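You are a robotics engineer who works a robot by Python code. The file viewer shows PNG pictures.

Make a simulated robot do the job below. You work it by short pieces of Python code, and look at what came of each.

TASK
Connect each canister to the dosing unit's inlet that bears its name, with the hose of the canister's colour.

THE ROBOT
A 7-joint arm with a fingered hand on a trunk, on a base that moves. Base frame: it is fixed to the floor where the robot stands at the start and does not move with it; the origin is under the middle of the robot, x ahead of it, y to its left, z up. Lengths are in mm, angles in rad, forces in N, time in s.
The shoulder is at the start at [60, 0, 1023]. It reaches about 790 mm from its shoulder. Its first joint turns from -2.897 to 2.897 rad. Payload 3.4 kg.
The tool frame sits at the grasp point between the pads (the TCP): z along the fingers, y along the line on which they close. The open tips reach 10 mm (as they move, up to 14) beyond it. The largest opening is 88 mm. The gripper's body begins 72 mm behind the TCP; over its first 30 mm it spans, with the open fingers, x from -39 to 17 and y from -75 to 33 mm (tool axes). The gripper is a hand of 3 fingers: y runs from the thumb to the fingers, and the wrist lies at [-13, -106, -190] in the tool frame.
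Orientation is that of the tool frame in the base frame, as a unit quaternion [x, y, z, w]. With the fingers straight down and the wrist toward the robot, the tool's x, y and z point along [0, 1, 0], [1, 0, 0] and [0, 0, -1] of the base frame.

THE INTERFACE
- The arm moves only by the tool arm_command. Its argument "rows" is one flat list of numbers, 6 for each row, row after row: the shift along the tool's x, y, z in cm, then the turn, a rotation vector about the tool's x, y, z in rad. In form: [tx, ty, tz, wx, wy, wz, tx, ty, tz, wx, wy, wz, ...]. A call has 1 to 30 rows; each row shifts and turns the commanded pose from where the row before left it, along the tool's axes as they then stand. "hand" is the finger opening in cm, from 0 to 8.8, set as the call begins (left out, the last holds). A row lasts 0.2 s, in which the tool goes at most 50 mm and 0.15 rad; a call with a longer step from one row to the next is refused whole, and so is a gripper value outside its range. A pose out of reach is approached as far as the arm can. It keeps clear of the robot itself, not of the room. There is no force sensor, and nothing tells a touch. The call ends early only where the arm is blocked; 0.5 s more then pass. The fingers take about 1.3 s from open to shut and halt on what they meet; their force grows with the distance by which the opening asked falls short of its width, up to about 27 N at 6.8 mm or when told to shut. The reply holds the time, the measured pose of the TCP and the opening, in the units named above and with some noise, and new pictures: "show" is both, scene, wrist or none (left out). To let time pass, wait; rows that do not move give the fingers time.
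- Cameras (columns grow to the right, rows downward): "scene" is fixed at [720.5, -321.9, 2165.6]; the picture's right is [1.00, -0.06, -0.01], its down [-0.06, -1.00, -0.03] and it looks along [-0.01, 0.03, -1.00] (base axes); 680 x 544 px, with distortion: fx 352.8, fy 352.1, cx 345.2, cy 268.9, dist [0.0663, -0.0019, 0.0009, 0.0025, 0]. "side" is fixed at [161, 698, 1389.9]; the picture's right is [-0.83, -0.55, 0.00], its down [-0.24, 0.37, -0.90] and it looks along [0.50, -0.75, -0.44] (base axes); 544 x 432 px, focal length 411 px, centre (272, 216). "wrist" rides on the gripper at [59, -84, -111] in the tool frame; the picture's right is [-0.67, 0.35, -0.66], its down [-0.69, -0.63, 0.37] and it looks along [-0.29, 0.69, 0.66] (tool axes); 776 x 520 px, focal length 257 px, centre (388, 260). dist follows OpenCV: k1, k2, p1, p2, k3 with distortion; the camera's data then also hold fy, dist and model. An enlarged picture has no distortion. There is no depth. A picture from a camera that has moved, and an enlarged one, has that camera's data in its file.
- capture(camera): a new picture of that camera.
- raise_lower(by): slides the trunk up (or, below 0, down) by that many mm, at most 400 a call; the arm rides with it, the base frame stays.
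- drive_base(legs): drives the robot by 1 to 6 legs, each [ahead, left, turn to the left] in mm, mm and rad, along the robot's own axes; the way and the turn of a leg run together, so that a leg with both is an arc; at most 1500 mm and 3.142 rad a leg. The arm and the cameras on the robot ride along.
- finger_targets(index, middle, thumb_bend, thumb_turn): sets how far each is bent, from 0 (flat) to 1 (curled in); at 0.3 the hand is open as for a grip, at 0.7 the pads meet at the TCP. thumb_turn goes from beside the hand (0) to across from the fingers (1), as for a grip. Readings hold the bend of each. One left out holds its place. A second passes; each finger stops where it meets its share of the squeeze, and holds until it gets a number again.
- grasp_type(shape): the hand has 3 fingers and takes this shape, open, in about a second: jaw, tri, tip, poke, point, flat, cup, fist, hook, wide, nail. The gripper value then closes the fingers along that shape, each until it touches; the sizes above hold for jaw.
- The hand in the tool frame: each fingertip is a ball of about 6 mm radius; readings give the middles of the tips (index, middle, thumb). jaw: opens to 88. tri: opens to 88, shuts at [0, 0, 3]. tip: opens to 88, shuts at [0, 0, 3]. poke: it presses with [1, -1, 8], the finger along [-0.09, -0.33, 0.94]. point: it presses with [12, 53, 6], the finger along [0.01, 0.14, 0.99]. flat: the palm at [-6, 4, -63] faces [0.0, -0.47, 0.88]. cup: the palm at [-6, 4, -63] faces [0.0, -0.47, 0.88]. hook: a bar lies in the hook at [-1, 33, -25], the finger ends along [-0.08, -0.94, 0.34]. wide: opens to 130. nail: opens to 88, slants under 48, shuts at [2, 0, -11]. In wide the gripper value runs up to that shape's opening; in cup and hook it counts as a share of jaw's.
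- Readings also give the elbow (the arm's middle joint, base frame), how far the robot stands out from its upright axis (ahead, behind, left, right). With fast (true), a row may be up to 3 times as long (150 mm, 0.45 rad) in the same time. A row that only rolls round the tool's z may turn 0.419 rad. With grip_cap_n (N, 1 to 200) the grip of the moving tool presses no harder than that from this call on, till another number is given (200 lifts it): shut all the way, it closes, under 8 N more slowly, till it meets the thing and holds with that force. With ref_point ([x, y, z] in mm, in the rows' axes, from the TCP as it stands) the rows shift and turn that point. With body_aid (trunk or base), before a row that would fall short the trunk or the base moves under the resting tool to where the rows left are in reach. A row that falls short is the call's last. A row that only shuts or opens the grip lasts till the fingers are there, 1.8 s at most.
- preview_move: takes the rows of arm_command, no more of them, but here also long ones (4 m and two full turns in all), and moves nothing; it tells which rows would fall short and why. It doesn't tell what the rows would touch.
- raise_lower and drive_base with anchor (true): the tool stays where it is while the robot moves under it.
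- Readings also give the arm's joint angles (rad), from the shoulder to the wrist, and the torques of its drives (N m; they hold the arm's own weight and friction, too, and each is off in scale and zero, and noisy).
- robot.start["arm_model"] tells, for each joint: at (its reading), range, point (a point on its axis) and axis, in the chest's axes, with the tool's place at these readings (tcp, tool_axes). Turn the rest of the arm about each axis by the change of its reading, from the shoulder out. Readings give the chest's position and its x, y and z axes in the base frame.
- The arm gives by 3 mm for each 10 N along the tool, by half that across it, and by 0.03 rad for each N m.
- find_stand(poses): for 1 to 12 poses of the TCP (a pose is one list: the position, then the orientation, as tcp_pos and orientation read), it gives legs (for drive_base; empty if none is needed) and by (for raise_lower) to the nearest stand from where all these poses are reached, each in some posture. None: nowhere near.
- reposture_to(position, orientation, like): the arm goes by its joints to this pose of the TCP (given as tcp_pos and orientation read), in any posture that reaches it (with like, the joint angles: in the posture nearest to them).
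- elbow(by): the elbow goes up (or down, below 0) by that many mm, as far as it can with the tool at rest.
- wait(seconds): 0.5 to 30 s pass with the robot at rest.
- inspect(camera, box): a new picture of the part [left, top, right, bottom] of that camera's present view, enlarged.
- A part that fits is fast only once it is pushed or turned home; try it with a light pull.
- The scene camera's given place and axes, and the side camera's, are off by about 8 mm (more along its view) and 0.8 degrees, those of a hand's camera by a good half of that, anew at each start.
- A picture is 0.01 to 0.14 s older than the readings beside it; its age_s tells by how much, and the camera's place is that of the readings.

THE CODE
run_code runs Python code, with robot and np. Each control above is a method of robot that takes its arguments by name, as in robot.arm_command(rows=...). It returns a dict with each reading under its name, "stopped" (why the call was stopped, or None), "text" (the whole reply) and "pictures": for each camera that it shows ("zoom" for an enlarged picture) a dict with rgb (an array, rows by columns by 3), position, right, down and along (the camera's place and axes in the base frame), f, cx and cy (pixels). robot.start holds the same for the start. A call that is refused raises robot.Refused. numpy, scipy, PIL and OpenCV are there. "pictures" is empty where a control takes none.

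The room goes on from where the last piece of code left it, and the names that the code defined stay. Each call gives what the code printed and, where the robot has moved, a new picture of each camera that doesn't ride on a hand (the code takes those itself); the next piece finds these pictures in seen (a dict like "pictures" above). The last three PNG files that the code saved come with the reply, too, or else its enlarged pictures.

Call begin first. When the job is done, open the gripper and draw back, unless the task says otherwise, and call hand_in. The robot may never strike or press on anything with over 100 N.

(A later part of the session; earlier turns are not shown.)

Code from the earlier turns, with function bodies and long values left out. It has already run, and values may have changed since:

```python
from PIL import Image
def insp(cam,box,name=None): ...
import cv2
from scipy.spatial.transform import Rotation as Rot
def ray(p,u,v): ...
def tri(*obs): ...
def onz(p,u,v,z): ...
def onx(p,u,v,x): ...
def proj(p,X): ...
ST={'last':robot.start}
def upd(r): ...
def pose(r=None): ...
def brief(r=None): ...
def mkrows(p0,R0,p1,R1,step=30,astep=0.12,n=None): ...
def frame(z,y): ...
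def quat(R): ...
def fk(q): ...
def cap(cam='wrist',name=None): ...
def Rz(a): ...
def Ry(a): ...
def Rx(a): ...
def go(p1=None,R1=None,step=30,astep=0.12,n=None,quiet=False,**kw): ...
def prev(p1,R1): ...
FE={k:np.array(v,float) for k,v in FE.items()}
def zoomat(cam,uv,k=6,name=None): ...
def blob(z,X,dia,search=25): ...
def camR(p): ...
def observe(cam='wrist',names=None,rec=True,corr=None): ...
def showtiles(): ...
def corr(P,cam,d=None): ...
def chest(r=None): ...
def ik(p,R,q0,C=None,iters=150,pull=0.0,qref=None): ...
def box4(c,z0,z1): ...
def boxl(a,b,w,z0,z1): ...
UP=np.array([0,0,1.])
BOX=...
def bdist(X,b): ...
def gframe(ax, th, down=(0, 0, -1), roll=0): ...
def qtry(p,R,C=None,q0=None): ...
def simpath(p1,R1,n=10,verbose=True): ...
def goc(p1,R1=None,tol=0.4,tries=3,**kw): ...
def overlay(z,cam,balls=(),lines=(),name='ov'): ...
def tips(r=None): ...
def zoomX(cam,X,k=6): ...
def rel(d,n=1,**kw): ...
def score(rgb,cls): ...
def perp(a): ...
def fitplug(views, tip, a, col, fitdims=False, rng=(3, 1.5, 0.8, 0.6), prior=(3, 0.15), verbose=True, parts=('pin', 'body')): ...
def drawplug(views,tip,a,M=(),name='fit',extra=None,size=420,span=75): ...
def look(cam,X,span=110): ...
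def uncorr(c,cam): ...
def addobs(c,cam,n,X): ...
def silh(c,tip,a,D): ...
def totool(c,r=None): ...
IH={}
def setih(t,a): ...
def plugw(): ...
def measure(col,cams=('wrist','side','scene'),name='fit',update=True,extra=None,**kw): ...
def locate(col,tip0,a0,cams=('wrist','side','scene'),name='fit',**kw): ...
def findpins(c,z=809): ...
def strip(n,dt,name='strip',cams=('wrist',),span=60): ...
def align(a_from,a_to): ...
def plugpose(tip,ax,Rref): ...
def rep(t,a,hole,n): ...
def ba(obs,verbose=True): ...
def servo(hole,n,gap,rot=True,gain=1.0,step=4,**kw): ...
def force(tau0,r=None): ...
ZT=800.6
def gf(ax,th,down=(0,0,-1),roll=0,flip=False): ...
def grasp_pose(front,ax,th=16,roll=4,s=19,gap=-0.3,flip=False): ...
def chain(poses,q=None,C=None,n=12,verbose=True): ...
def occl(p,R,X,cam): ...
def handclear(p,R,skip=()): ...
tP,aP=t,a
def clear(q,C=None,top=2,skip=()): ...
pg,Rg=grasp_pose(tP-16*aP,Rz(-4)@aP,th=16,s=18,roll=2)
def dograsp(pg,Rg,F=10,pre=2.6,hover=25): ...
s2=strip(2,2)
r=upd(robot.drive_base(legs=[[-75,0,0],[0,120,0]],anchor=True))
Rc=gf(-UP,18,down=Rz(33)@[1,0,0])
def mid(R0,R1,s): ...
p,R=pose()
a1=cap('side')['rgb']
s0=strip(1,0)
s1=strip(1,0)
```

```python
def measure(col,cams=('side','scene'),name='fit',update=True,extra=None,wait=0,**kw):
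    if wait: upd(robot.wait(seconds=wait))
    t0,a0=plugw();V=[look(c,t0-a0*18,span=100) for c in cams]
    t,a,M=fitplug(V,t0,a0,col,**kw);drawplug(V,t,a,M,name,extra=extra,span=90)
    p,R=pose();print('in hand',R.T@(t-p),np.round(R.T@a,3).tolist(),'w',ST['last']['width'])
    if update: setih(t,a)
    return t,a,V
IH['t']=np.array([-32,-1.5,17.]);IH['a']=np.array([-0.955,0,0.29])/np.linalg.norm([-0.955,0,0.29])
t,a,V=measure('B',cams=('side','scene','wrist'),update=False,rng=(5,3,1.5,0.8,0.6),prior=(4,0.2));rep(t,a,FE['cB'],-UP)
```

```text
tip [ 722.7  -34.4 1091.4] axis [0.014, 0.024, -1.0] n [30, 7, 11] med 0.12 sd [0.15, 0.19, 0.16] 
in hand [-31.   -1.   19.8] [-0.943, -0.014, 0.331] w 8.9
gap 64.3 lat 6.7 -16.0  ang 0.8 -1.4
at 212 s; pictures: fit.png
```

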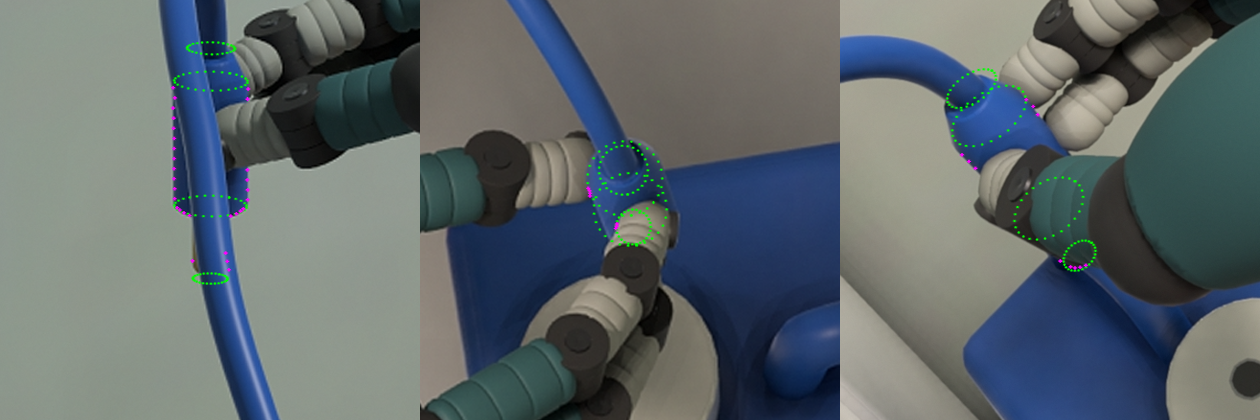

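```python
setih(t,a)
servo(FE['cB'],-UP,7,rot=False,step=15);brief()
t,a,V=measure('B',cams=('side','scene','wrist'),update=False,rng=(4,3,1.5,0.8,0.6),prior=(3,0.1),extra=[FE['cB']]);rep(t,a,FE['cB'],-UP)
drawplug(V,t,a,(),'big',size=600,span=60,extra=[FE['cB']])
```

```text
t 212.9 p [ 708.3  -55.7 1069.2] w 8.7 stop None q [0.12, 0.53, -0.45, 1.92, 2.47, 0.79, -1.12] elb [315.4, 86.3, 1319.1]
tip [ 720.6  -53.8 1034.8] axis [0.097, -0.08, -0.992] n [30, 18, 6] med 0.11 sd [0.2, 0.25, 0.1] 
in hand [-29.2   5.   21.5] [-0.931, 0.117, 0.345] w 8.7
gap 7.7 lat 4.6 3.4  ang 5.6 4.6
at 213 s; pictures: scene, side, fit.png, big.png
```

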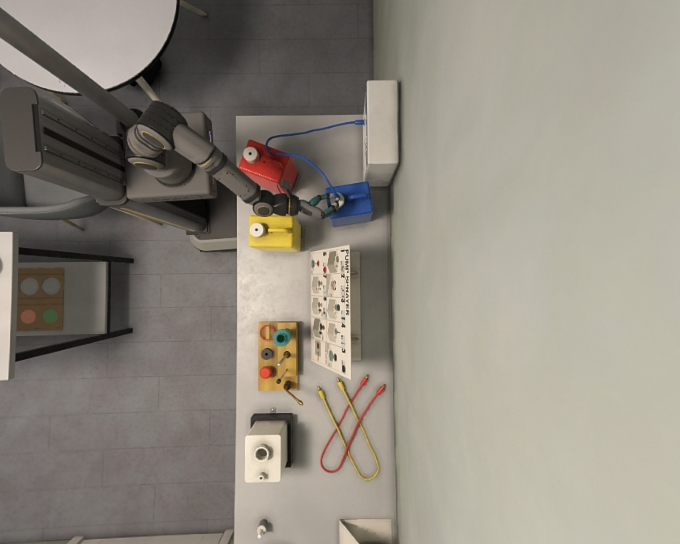

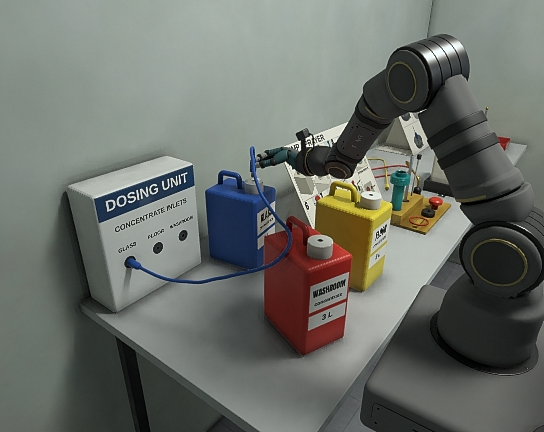

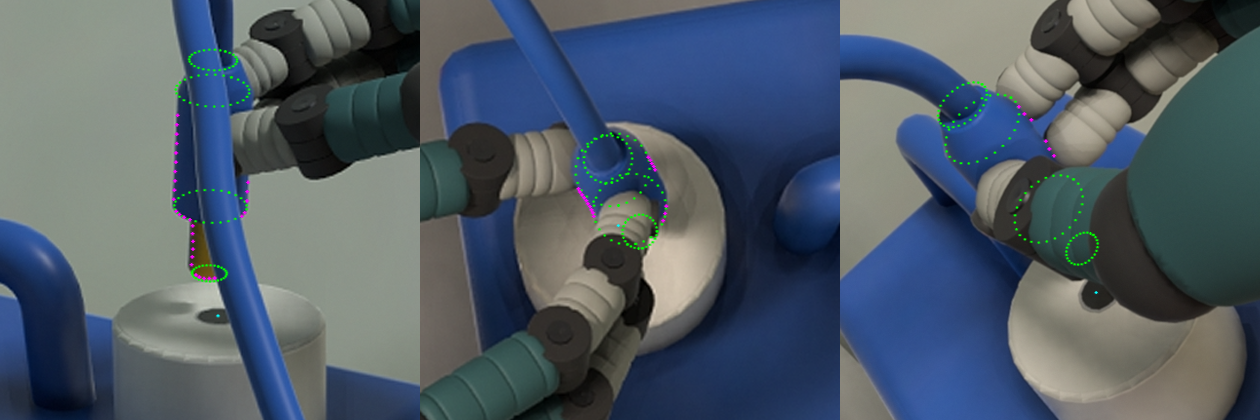

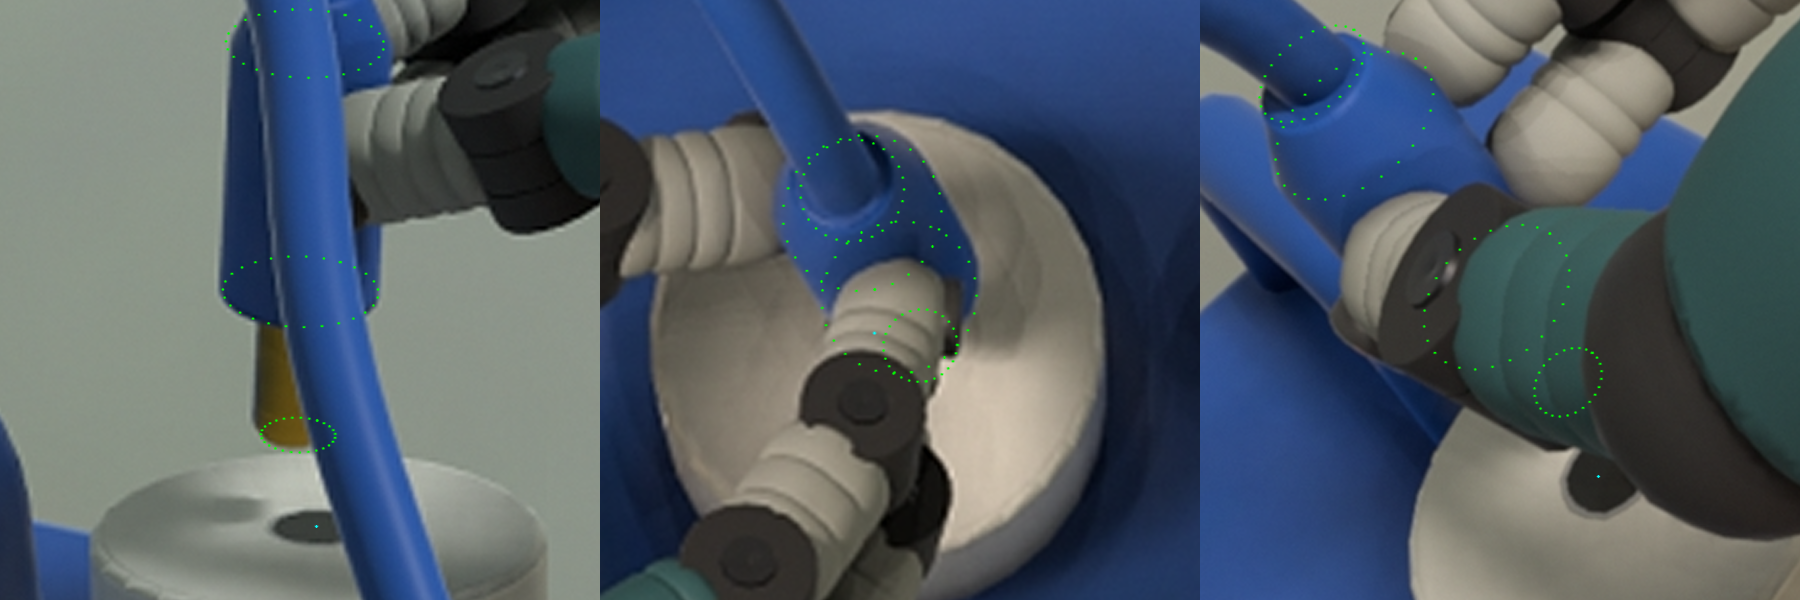

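```python
t,a,M=fitplug(V[:2],t,a,'B',prior=(2,0.06));rep(t,a,FE['cB'],-UP)
setih(t+[0.2,0.5,0],a)
servo(FE['cB'],-UP,4,rot=True,step=4);brief()
t,a,V=measure('B',cams=('side','scene','wrist'),update=False,rng=(3,1.5,0.8,0.6),prior=(2,0.06),extra=[FE['cB']]);rep(t,a,FE['cB'],-UP)
drawplug(V,t,a,(),'big',size=600,span=60,extra=[FE['cB']])
```

```text
tip [ 722.8  -56.4 1033.6] axis [0.118, -0.078, -0.99] n [35, 15] med 0.06 sd [0.4, 0.52, 0.2] 
gap 6.5 lat 6.8 5.9  ang 6.7 4.5
t 215.7 p [ 706.1  -52.4 1068.7] w 0.0 stop None q [0.15, 0.48, -0.42, 1.89, 2.24, 0.64, -0.88] elb [302.0, 86.1, 1326.3]
tip [ 715.6  -48.1 1031.7] axis [0.028, 0.006, -1.0] n [1, 0, 1] med 0.01 sd [1.97, 0.63, 2.0] 
in hand [-30.2   6.3  22.9] [-0.913, 0.14, 0.384] w 0.0
gap 4.6 lat -0.4 -2.4  ang 1.6 -0.3
at 216 s; pictures: scene, side, fit.png, big.png
```

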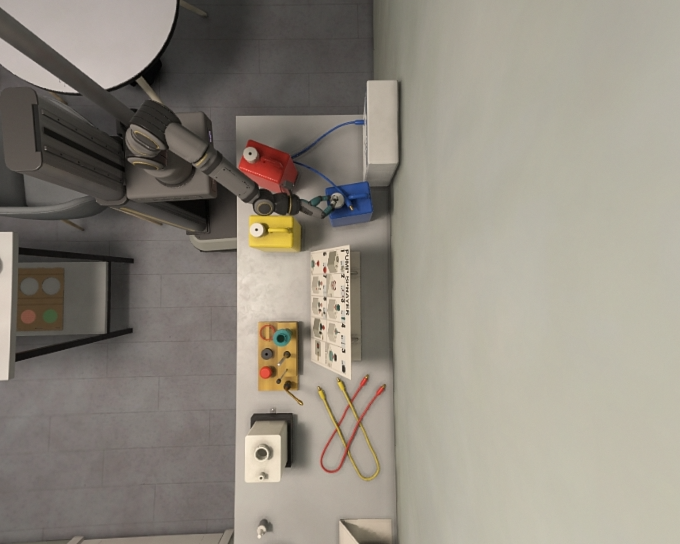

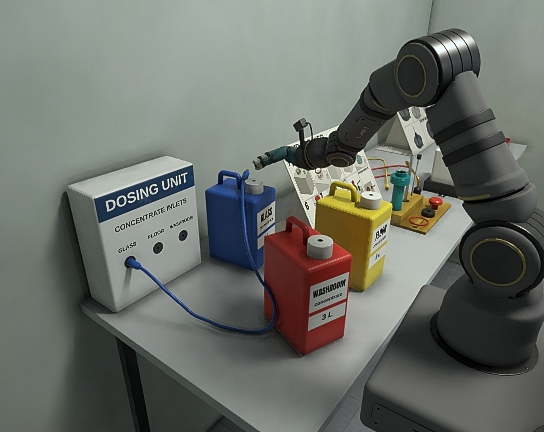

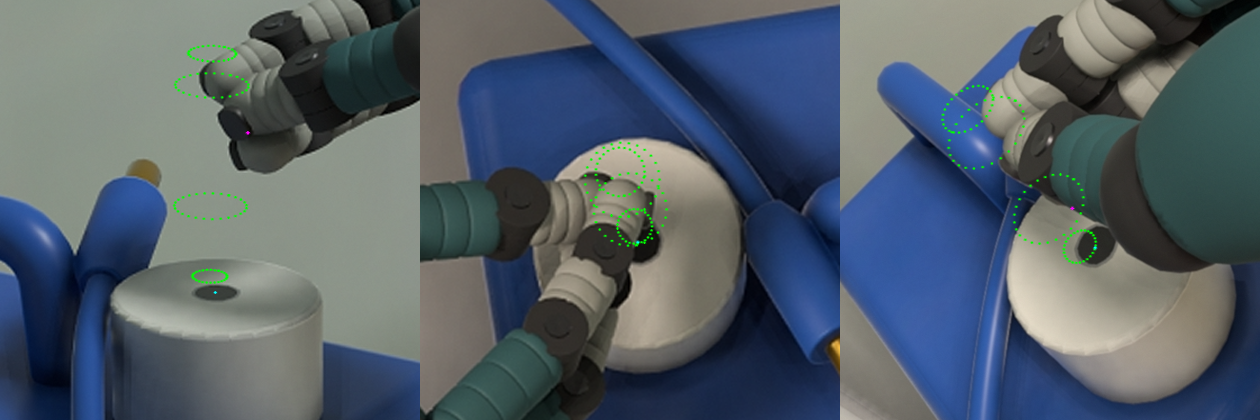

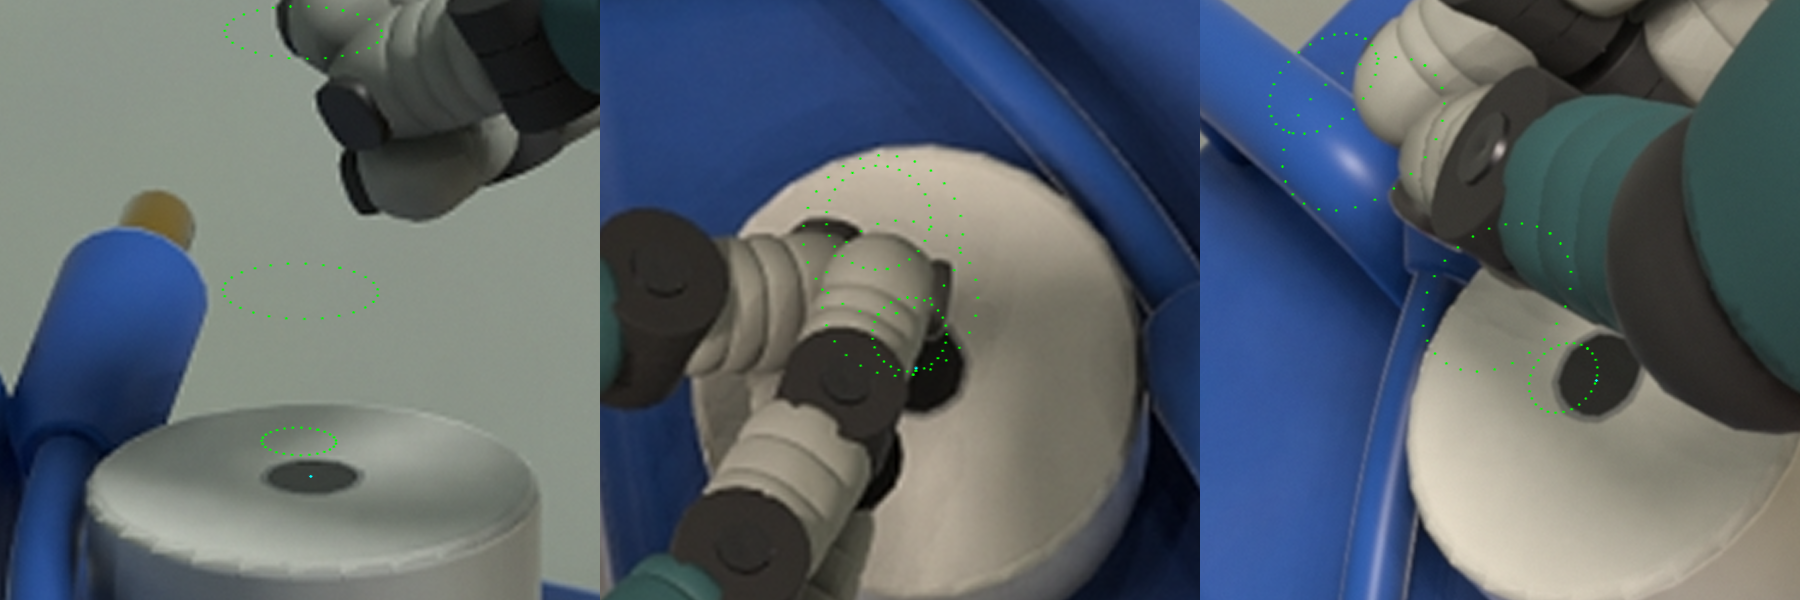

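```python
p,R=pose();go(p-25*R[:,2]+[0,0,25],R,step=10);upd(robot.arm_command(rows=[0]*6,hand=3.0))
go([660,-70,1140],R,step=20);upd(robot.wait(seconds=1))
X0=FE['cB']+[35,-12,12]
V=[look(c,X0,span=130) for c in ['side','scene','wrist']]
for c,n in zip(V,'abc'): Image.fromarray(c['rgb']).save(n+'.png')
```

```text
t 217.1 p [ 688.   -66.1 1101.9] w 0.0 stop None q [0.18, 0.38, -0.44, 1.91, 2.08, 0.63, -0.77] elb [281.2, 82.8, 1337.9]
   err [ 0.8 -0.1 -0.8] [-0.18, -0.05, -0.12]
t 219.4 p [ 659.9  -70.9 1139.9] w 30.6 stop None q [0.19, 0.22, -0.46, 1.97, 1.89, 0.6, -0.63] elb [240.2, 88.2, 1358.3]
   err [-0.1 -0.9 -0.1] [-0.18, -0.05, -0.12]
at 220 s; pictures: scene, side, a.png, b.png, c.png
```

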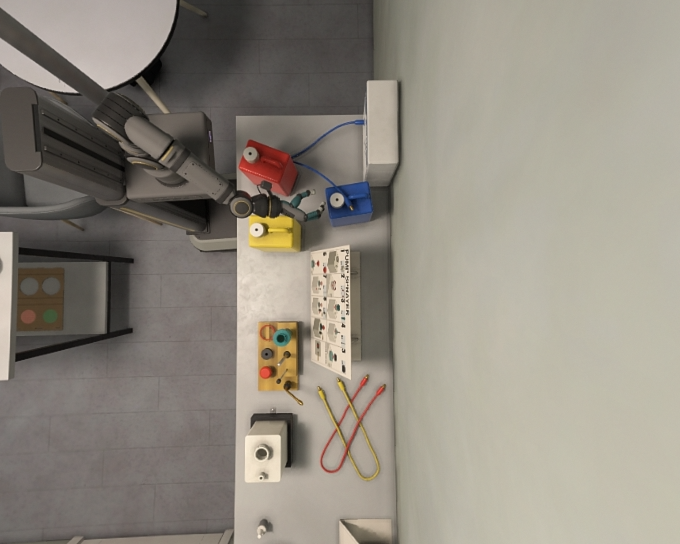

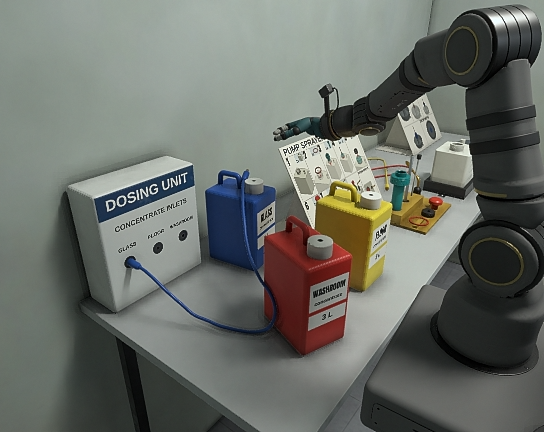

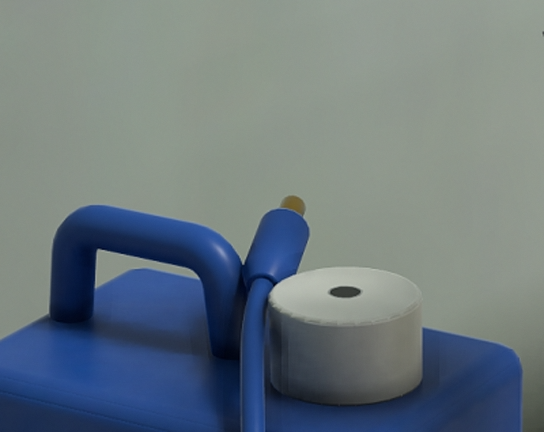

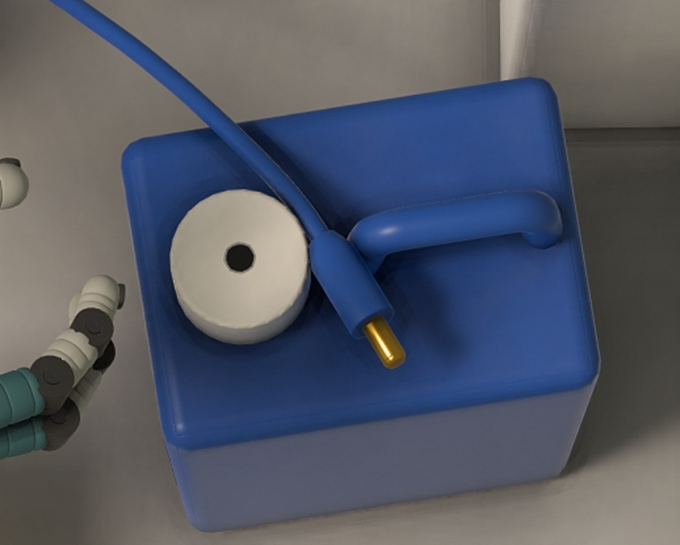

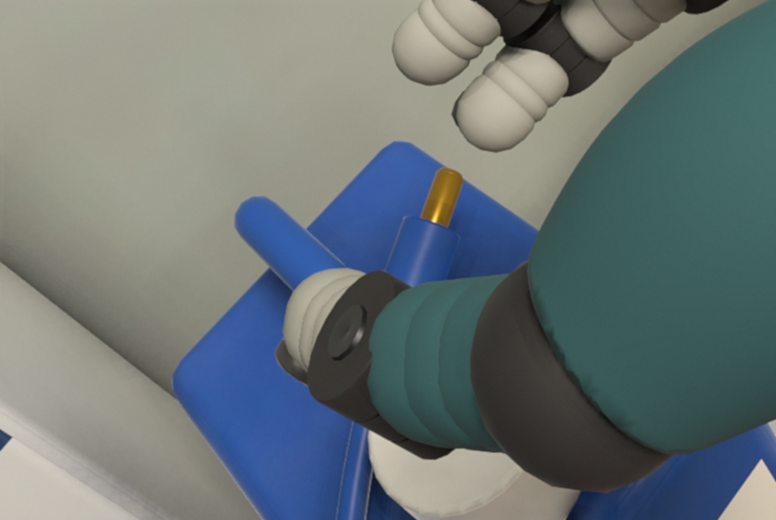

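```python
T0,e=tri((V[0],293,204),(V[1],398,361),(V[2],450,173));R0_,e2=tri((V[0],263,282),(V[1],322,238));print(T0,e,R0_,e2,np.linalg.norm(T0-R0_))
t,a,M=fitplug(V,T0,T0-R0_,'B',rng=(2,1.5,0.8,0.6),prior=(1.5,0.05));drawplug(V,t,a,M,'fit',span=90);tP,aP=t,a
print('handle front bend',tri((V[0],222,258),(V[1],368,238)),'rear bend',tri((V[0],78,228),(V[1],543,208)),'foot',tri((V[0],226,352),(V[1],365,268)))
print('cap radius',np.linalg.norm(onz(V[1],171,258,1027)-FE['cB']))
```

```text
[ 764.8  -90.  1033.1] [0.2 0.6 0.4] [ 743.2  -46.  1025.6] [0.2 0.2] 49.59457695784688
tip [ 764.6  -90.2 1032.8] axis [0.439, -0.883, 0.166] n [38, 22, 16] med 0.07 sd [0.09, 0.08, 0.12] 
handle front bend (array([ 758.8,  -47.5, 1029.4]), array([0.6, 0.6])) rear bend (array([ 814.8,  -43.1, 1029.1]), array([1.5, 1.5])) foot (array([758.7, -49.5, 997.9]), array([1.7, 1.7]))
cap radius 22.254800509058764
at 220 s; pictures: fit.png
```

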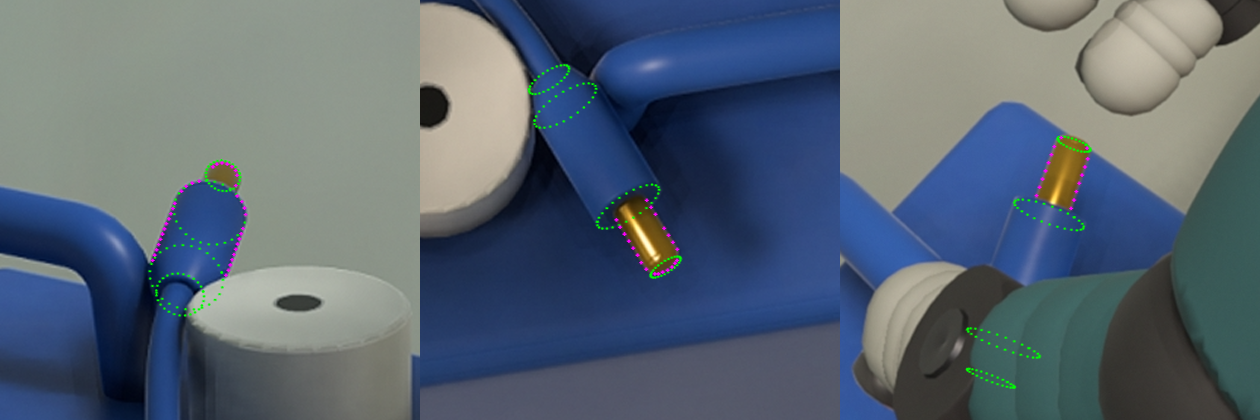

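```python
def segd(X,a,b):
    a,b=np.array(a,float),np.array(b,float);s=np.clip((X-a)@(b-a)/((b-a)@(b-a)),0,1);return np.linalg.norm(X-a-s*(b-a))
HP=[(758.8,-48,1000),(758.8,-48,1026),(766,-47.3,1033.5),(808,-43.5,1033.5),(815,-43,1026)]
FT=[((0,17,3.5),6),((0.5,22,-2),6.3),((1,27,-8),7.5),((2,32,-17),7),((3,37,-27),8.5),((0,-17,3),6),((0,-22,-3),6.3),((0,-27,-9),7.5),((0,-32,-21),7.5),((0,-37,-33),9)]
def fclear(p,R):
    h=99;c=99
    for x,r in FT:
        X=p+R@np.array(x,float);h=min(h,min(segd(X,HP[i],HP[i+1]) for i in range(4))-8-r)
        dr=np.linalg.norm((X-FE['cB'])[:2])-22.3;dz=X[2]-1027.2
        c=min(c,(np.hypot(max(dr,0),max(dz,0)) if max(dr,dz)>0 else max(dr,dz))-r)
    return round(h,1),round(c,1)
for s in [8,10,12]:
  for th in [0,10,20]:
    print(s,th,[(roll,)+tuple(float(v) for v in fclear(tP-(16+s)*aP-gf(aP,th,roll=roll)@[0,0,2.8],gf(aP,th,roll=roll))) for roll in [0,10,20,30,40]])
```

```text
8 0 [(0, -5.5, 6.5), (10, -2.5, 5.3), (20, -1.0, 4.2), (30, 0.2, 4.5), (40, 1.2, 5.2)]
8 10 [(0, -7.2, 5.6), (10, -3.8, 3.9), (20, -1.8, 2.1), (30, 0.3, 2.5), (40, 1.3, 3.1)]
8 20 [(0, -9.0, 4.6), (10, -5.5, 2.0), (20, -2.6, 0.1), (30, -0.4, -0.6), (40, 1.4, -0.6)]
10 0 [(0, -7.2, 4.6), (10, -4.4, 3.4), (20, -2.7, 2.2), (30, -1.7, 2.5), (40, -0.5, 3.3)]
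10 10 [(0, -8.8, 3.9), (10, -5.2, 2.4), (20, -3.5, 0.2), (30, -1.5, 0.5), (40, -0.4, 1.3)]
10 20 [(0, -10.5, 2.9), (10, -6.6, 0.6), (20, -4.3, -1.9), (30, -1.9, -2.2), (40, -0.3, -2.4)]
12 0 [(0, -8.7, 2.7), (10, -6.2, 1.4), (20, -4.3, 0.3), (30, -3.4, 0.6), (40, -2.1, 1.3)]
12 10 [(0, -10.2, 2.2), (10, -7.0, 0.4), (20, -5.1, -1.8), (30, -3.3, -1.4), (40, -2.0, -0.7)]
12 20 [(0, -11.7, 1.3), (10, -7.8, -0.6), (20, -5.9, -3.8), (30, -3.3, -3.7), (40, -1.9, -4.1)]
at 220 s; pictures: none, as the robot has not moved
```

```python
BOX['blueH']=boxl((751,-48),(823,-42),16,1000,1042)
Rg=gf(aP,-5,roll=30);pg=tP-(16+8.5)*aP-Rg@[0,0,3.6];print(fclear(pg,Rg),handclear(pg,Rg,skip=('blueH','capB')))
ph=pg-30*Rg[:,2]+[0,0,10]
chain([(np.array([715,-80,1130]),Rg),(ph,Rg),(pg,Rg)]);prev([715,-80,1130],Rg)
upd(robot.grasp_type(shape='tip'));upd(robot.arm_command(rows=[0]*12,hand=2.3));print(ST['last']['fingertips'])
go([715,-80,1130],Rg);goc(ph,Rg,step=15,tol=0.8,tries=1)
V=[look(c,pg,span=120) for c in ['side','scene','wrist']];drawplug(V,tP,aP,(),'fit',extra=tips(),span=110,size=500)
```

```text
(np.float64(-0.1), np.float64(5.0)) [(16, 'blue', 6), (46, 'yelH', 14)]
[0.31, 0.69, -0.53, 1.22, 1.56, 1.22, -1.8] fail 0 minj6 0.67 maxstep 0.14 worst (91, 'card', 'h(-12, 42, -35)', 0.08) end [(95, 'capB', 'h(0, -32, -15)'), (104, 'card', 'h(0, -44, -35)')]
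[0.32, 0.82, -0.48, 1.2, 1.65, 1.16, -1.91] fail 0 minj6 1.16 maxstep 0.01 worst (34, 'capB', 'h(0, -32, -15)', 1.0) end [(34, 'capB', 'h(0, -32, -15)'), (45, 'blueH', 'h(10, 32, -15)')]
[0.32, 0.91, -0.45, 1.16, 1.69, 1.12, -1.96] fail 0 minj6 1.12 maxstep 0.01 worst (7, 'capB', 'h(0, -32, -15)', 1.0) end [(7, 'capB', 'h(0, -32, -15)'), (9, 'blueH', 'h(10, 32, -15)')]
every row is in reach
fingertips at the last pose, as now bent (base frame): [[728.0, -64.0, 1138.0], [735.0, -76.0, 1139.0], [699.0, -90.0, 1118.0]]
[[0.6, 15.3, 3.1], [-7.1, -3.3, -40.2], [-0.3, -17.6, 1.7]]
t 226.8 p [ 715.3  -80.4 1130. ] w 24.1 stop None q [0.31, 0.7, -0.53, 1.21, 1.57, 1.23, -1.79] elb [336.2, 42.7, 1288.9]
   err [ 0.3 -0.4  0. ] [0.3, 0.08, 0.13]
t 228.8 p [ 736.5  -73.5 1067.1] w 24.1 stop None q [0.32, 0.82, -0.47, 1.2, 1.63, 1.15, -1.91] elb [355.0, 38.5, 1263.5]
   err [-1.5  0.8 -0.7] [-0.14, 0.04, 0.18] [(33, 'capB', 'h(0, -32, -15)'), (43, 'blueH', 'h(10, 32, -15)')]
at 229 s; pictures: scene, side, fit.png
```

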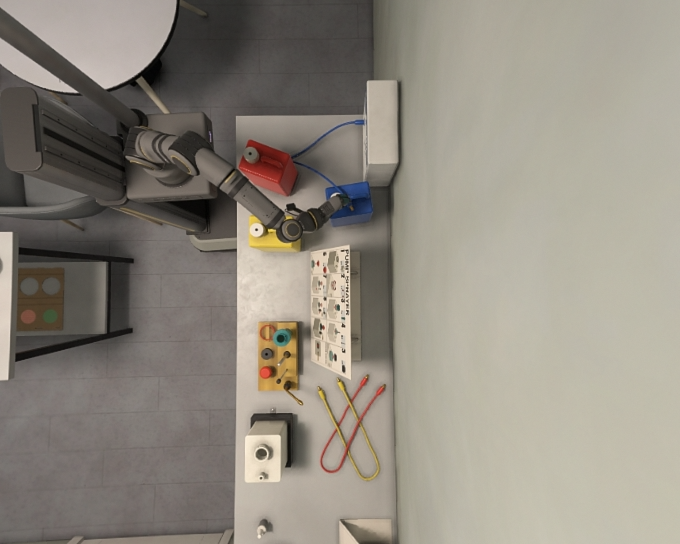

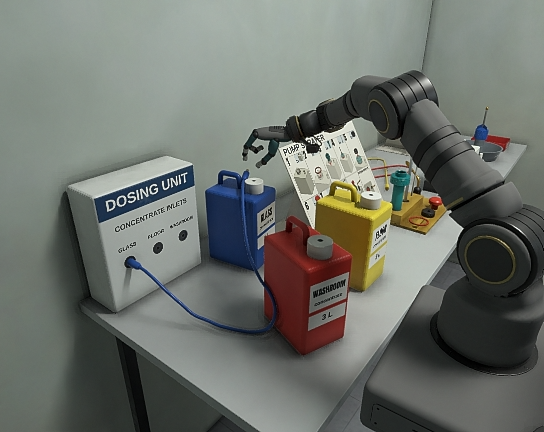

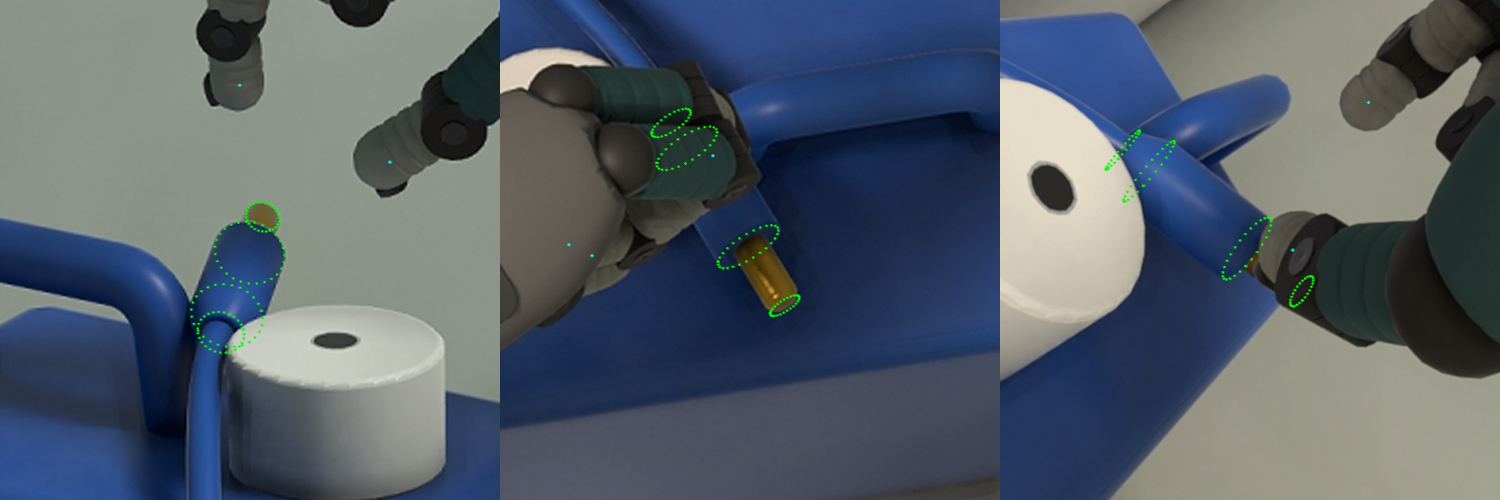

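```python
cP=tP-(16+8.5)*aP
pg=cP-Rg@[0,-1,1.5]
go(pg-12*Rg[:,2],Rg,step=8);go(pg,Rg,step=4)
p,R=pose();print('plug centre in tool',R.T@(cP-p),ST['last']['fingertips'])
V=[look(c,pg,span=90) for c in ['side','scene','wrist']];drawplug(V,tP,aP,(),'fit',extra=tips()+[cP],span=80,size=500)
```

```text
t 230.1 p [ 748.4  -69.8 1041.8] w 24.1 stop None q [0.33, 0.88, -0.44, 1.17, 1.67, 1.12, -1.94] elb [364.9, 36.9, 1248.5]
   err [0.1 0.6 0.9] [0.35, 0.01, -0.29]
t 231.3 p [ 754.9  -68.1 1029.3] w 24.1 stop None q [0.3, 0.92, -0.47, 1.16, 1.72, 1.12, -1.97] elb [369.3, 37.7, 1238.8]
   err [ 1.   0.2 -1.2] [-0.06, -0.46, -0.23]
plug centre in tool [ 0.1 -1.2 -0.1] [[0.1, 17.0, 3.5], [-6.8, -3.2, -38.9], [0.9, -18.5, 2.0]]
at 231 s; pictures: scene, side, fit.png
```

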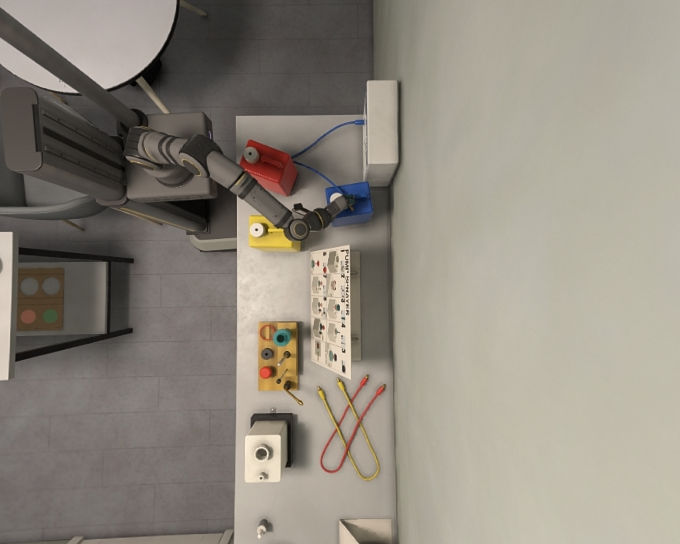

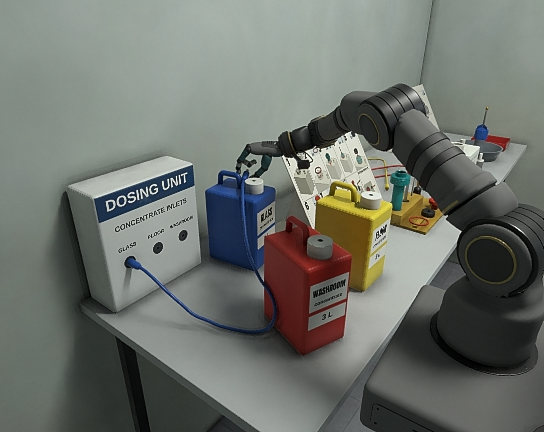

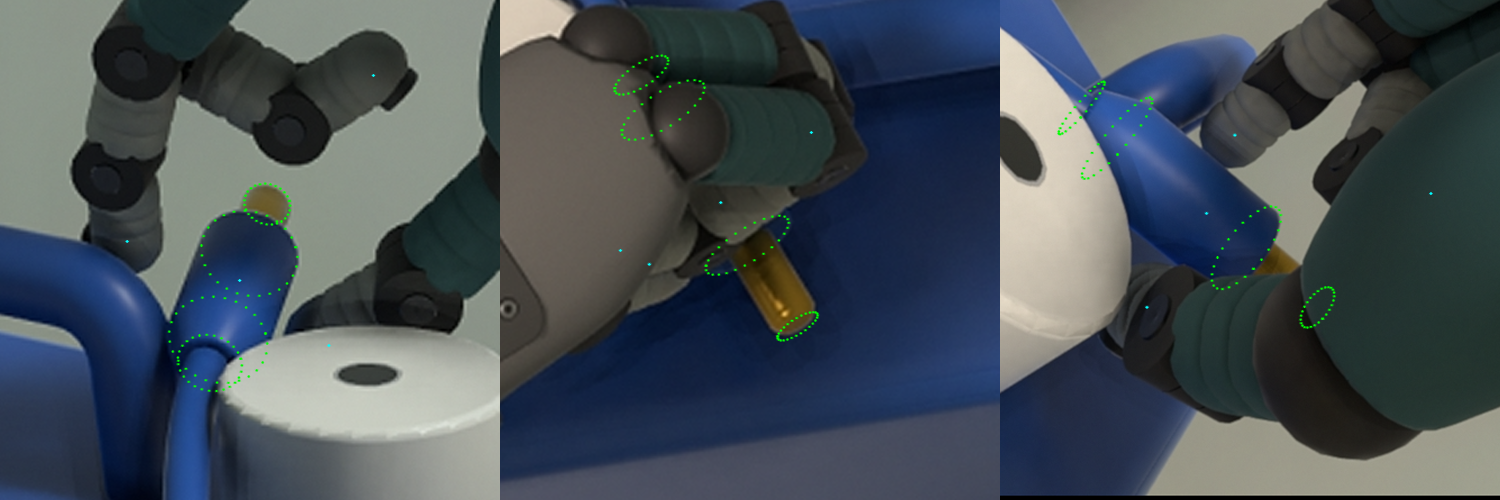

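```python
rel(-1.4*Rg[:,2]+[0,0,0.3]);p,R=pose();print('plug centre in tool',R.T@(cP-p))
r=upd(robot.arm_command(rows=[0]*12,hand=0,grip_cap_n=10));print(r['width'],r['fingertips'])
setih(tP,aP)
t,a,V=measure('B',cams=('side','scene','wrist'),name='f1',extra=tips(),rng=(2,1.5,0.8,0.6),prior=(2,0.08))
rel([0,0,30],n=5);print(ST['last']['width'],ST['last']['fingertips'])
t,a,V=measure('B',cams=('side','scene','wrist'),name='f2',extra=tips(),update=False,rng=(5,3,1.5,0.8,0.6),prior=(3,0.2))
```

```text
plug centre in tool [-0.2 -2.3  3.8]
12.6 [[1.0, 11.0, 2.9], [-7.1, -3.6, -43.8], [0.5, -12.2, 2.5]]
tip [ 764.4  -89.5 1035.6] axis [0.412, -0.869, 0.276] n [28, 16, 13] med 0.12 sd [0.1, 0.1, 0.12] 
in hand [-24.2  -0.8  -0.5] [-0.982, 0.043, -0.186] w 12.6
13.0 [[1.0, 11.0, 2.9], [-7.8, -2.0, -49.9], [0.5, -13.1, 2.0]]
tip [ 764.1  -89.5 1066.6] axis [0.42, -0.86, 0.29] n [38, 19, 23] med 0.1 sd [0.1, 0.1, 0.11] 
in hand [-23.1   0.9  -1.8] [-0.98, 0.059, -0.192] w 13.0
at 235 s; pictures: scene, side, f1.png, f2.png
```

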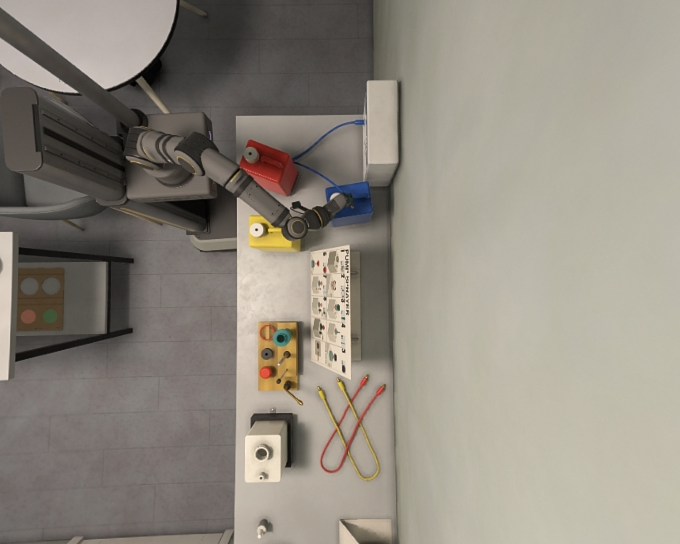

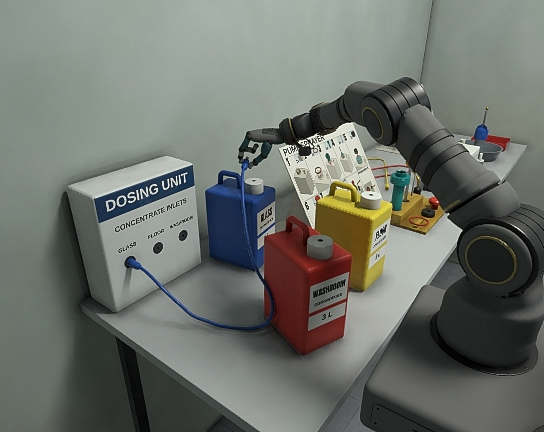

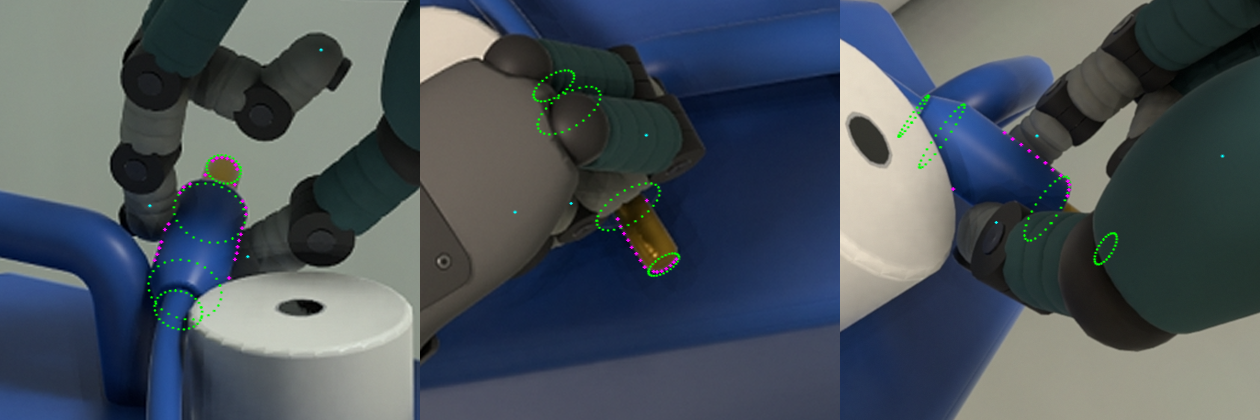

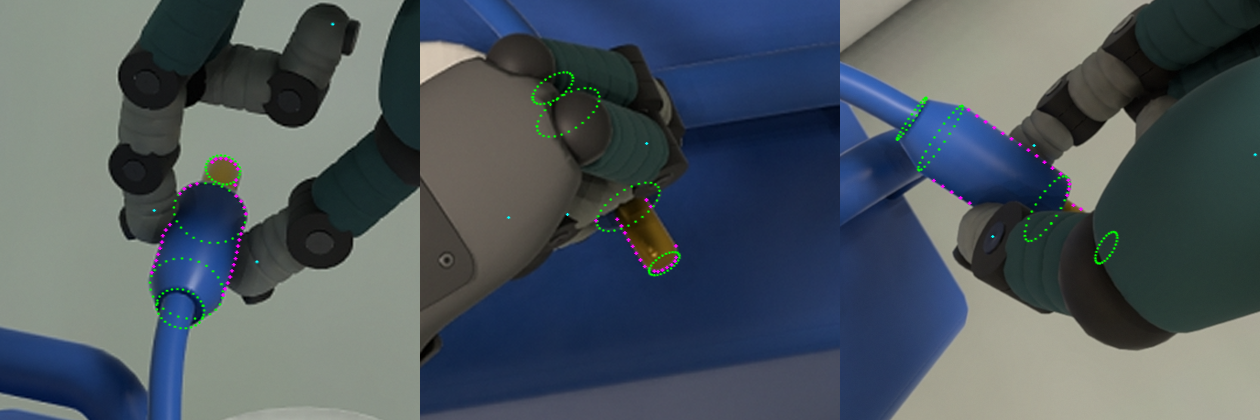

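```python
setih(t,a)
def pinch_info():
    f=np.array(ST['last']['fingertips']);m=(f[0]+f[2])/2;d=IH['t']-m;s=d@IH['a'];off=d-IH['a']*s
    print('s from front %.1f'%(s-16),'offset',off,'theta %.1f'%np.degrees(np.arcsin(IH['a'][2])),'w',ST['last']['width'])
pinch_info()
p,R=pose();hz=np.array([a[0],a[1],0]);hz/=np.linalg.norm(hz);R1=gf(hz,5,roll=0)
cp_=FE['cB']+33*hz+[0,0,24];p1=cp_-R1@[0.7,-1,2.5]
simpath(p1,R1);go(p1,R1,step=5,astep=0.06)
t,a,V=measure('B',cams=('side','scene','wrist'),name='f2',extra=tips(),rng=(3,1.5,0.8,0.6),prior=(3,0.1));pinch_info()
```

```text
s from front 8.3 offset [-0.   0.6  0.4] theta -11.1 w 13.0
sim q [0.16, 0.96, -0.75, 0.84, 1.19, 1.2, -1.31] worst (17, 'blueH', 'h(10, 32, -15)', np.float64(1.0)) end [(17, 'blueH', 'h(10, 32, -15)'), (36, 'capB', 'h(10, 32, -15)'), (54, 'blue', 'h(10, 32, -15)')]
t 237.0 p [ 731.4  -80.3 1052. ] w 13.2 stop None q [0.17, 0.97, -0.74, 0.82, 1.18, 1.2, -1.3] elb [382.9, 60.8, 1236.8]
   err [-0.2 -0.2 -1.7] [-0.03, 0.16, 0.17]
tip [ 742.2  -99.  1059. ] axis [0.42, -0.818, 0.392] n [33, 24, 10] med 0.13 sd [0.1, 0.1, 0.27] 
in hand [-22.    1.5  -5.1] [-0.95, 0.015, -0.312] w 13.2
s from front 7.7 offset [ 0.1  1.7 -0.1] theta -18.2 w 13.2
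at 237 s; pictures: scene, side, f2.png
```

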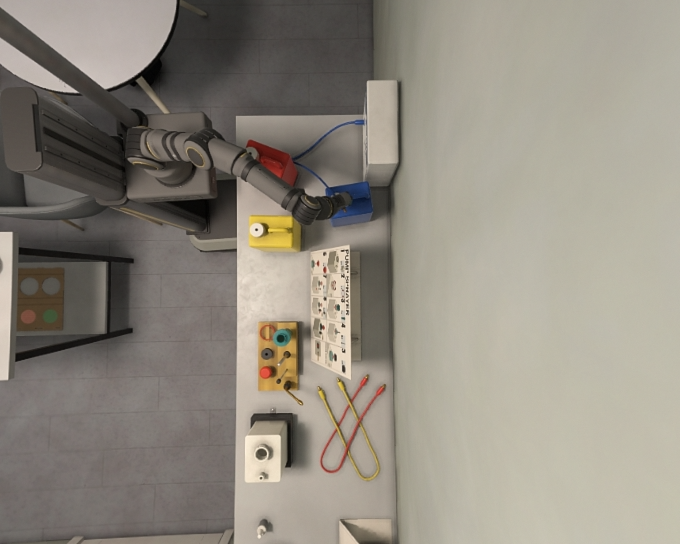

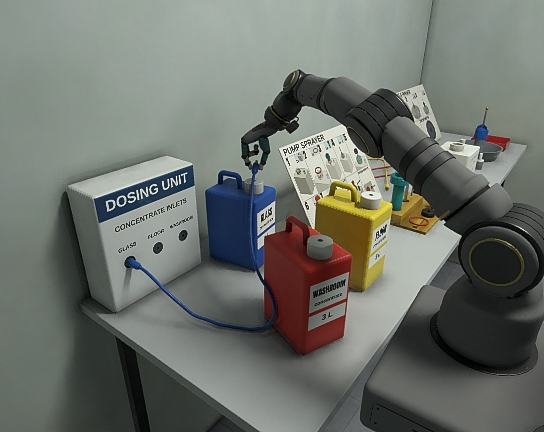

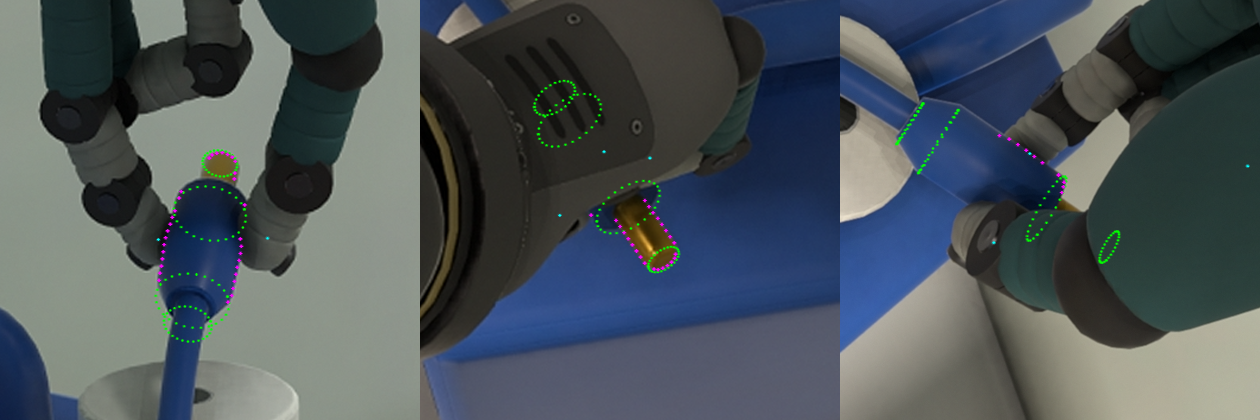

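```python
def snap(X,cams=('side','wrist'),span=80,size=420,marks=()):
    out=[]
    for cam in cams:
        c=look(cam,X,span=span+15);px=c['f']/((np.array(X)-c['position'])@c['along']);ce=proj(c,X);k=size/(span*px)
        A=np.array([[k,0,size/2-k*ce[0]],[0,k,size/2-k*ce[1]]]);im=cv2.warpAffine(c['rgb'],A,(size,size),flags=cv2.INTER_CUBIC)
        for m in marks:
            uv=A@np.r_[proj(c,m),1];cv2.circle(im,(int(uv[0]),int(uv[1])),2,(0,255,255),-1)
        out.append(im)
    return np.vstack(out)
ims=[]
for d in [6,5,3.5]:
    rel([0,0,-d],n=3);f=tips();print((f[0]+f[2])/2,ST['last']['width']);ims.append(snap((f[0]+f[2])/2,marks=f))
Image.fromarray(np.hstack(ims)).save('a.png')
```

```text
[ 730.8  -80.4 1045.2] 13.2
[ 732.9  -80.2 1040.2] 13.2
[ 731.9  -80.2 1034.3] 13.2
at 240 s; pictures: scene, side, a.png
```

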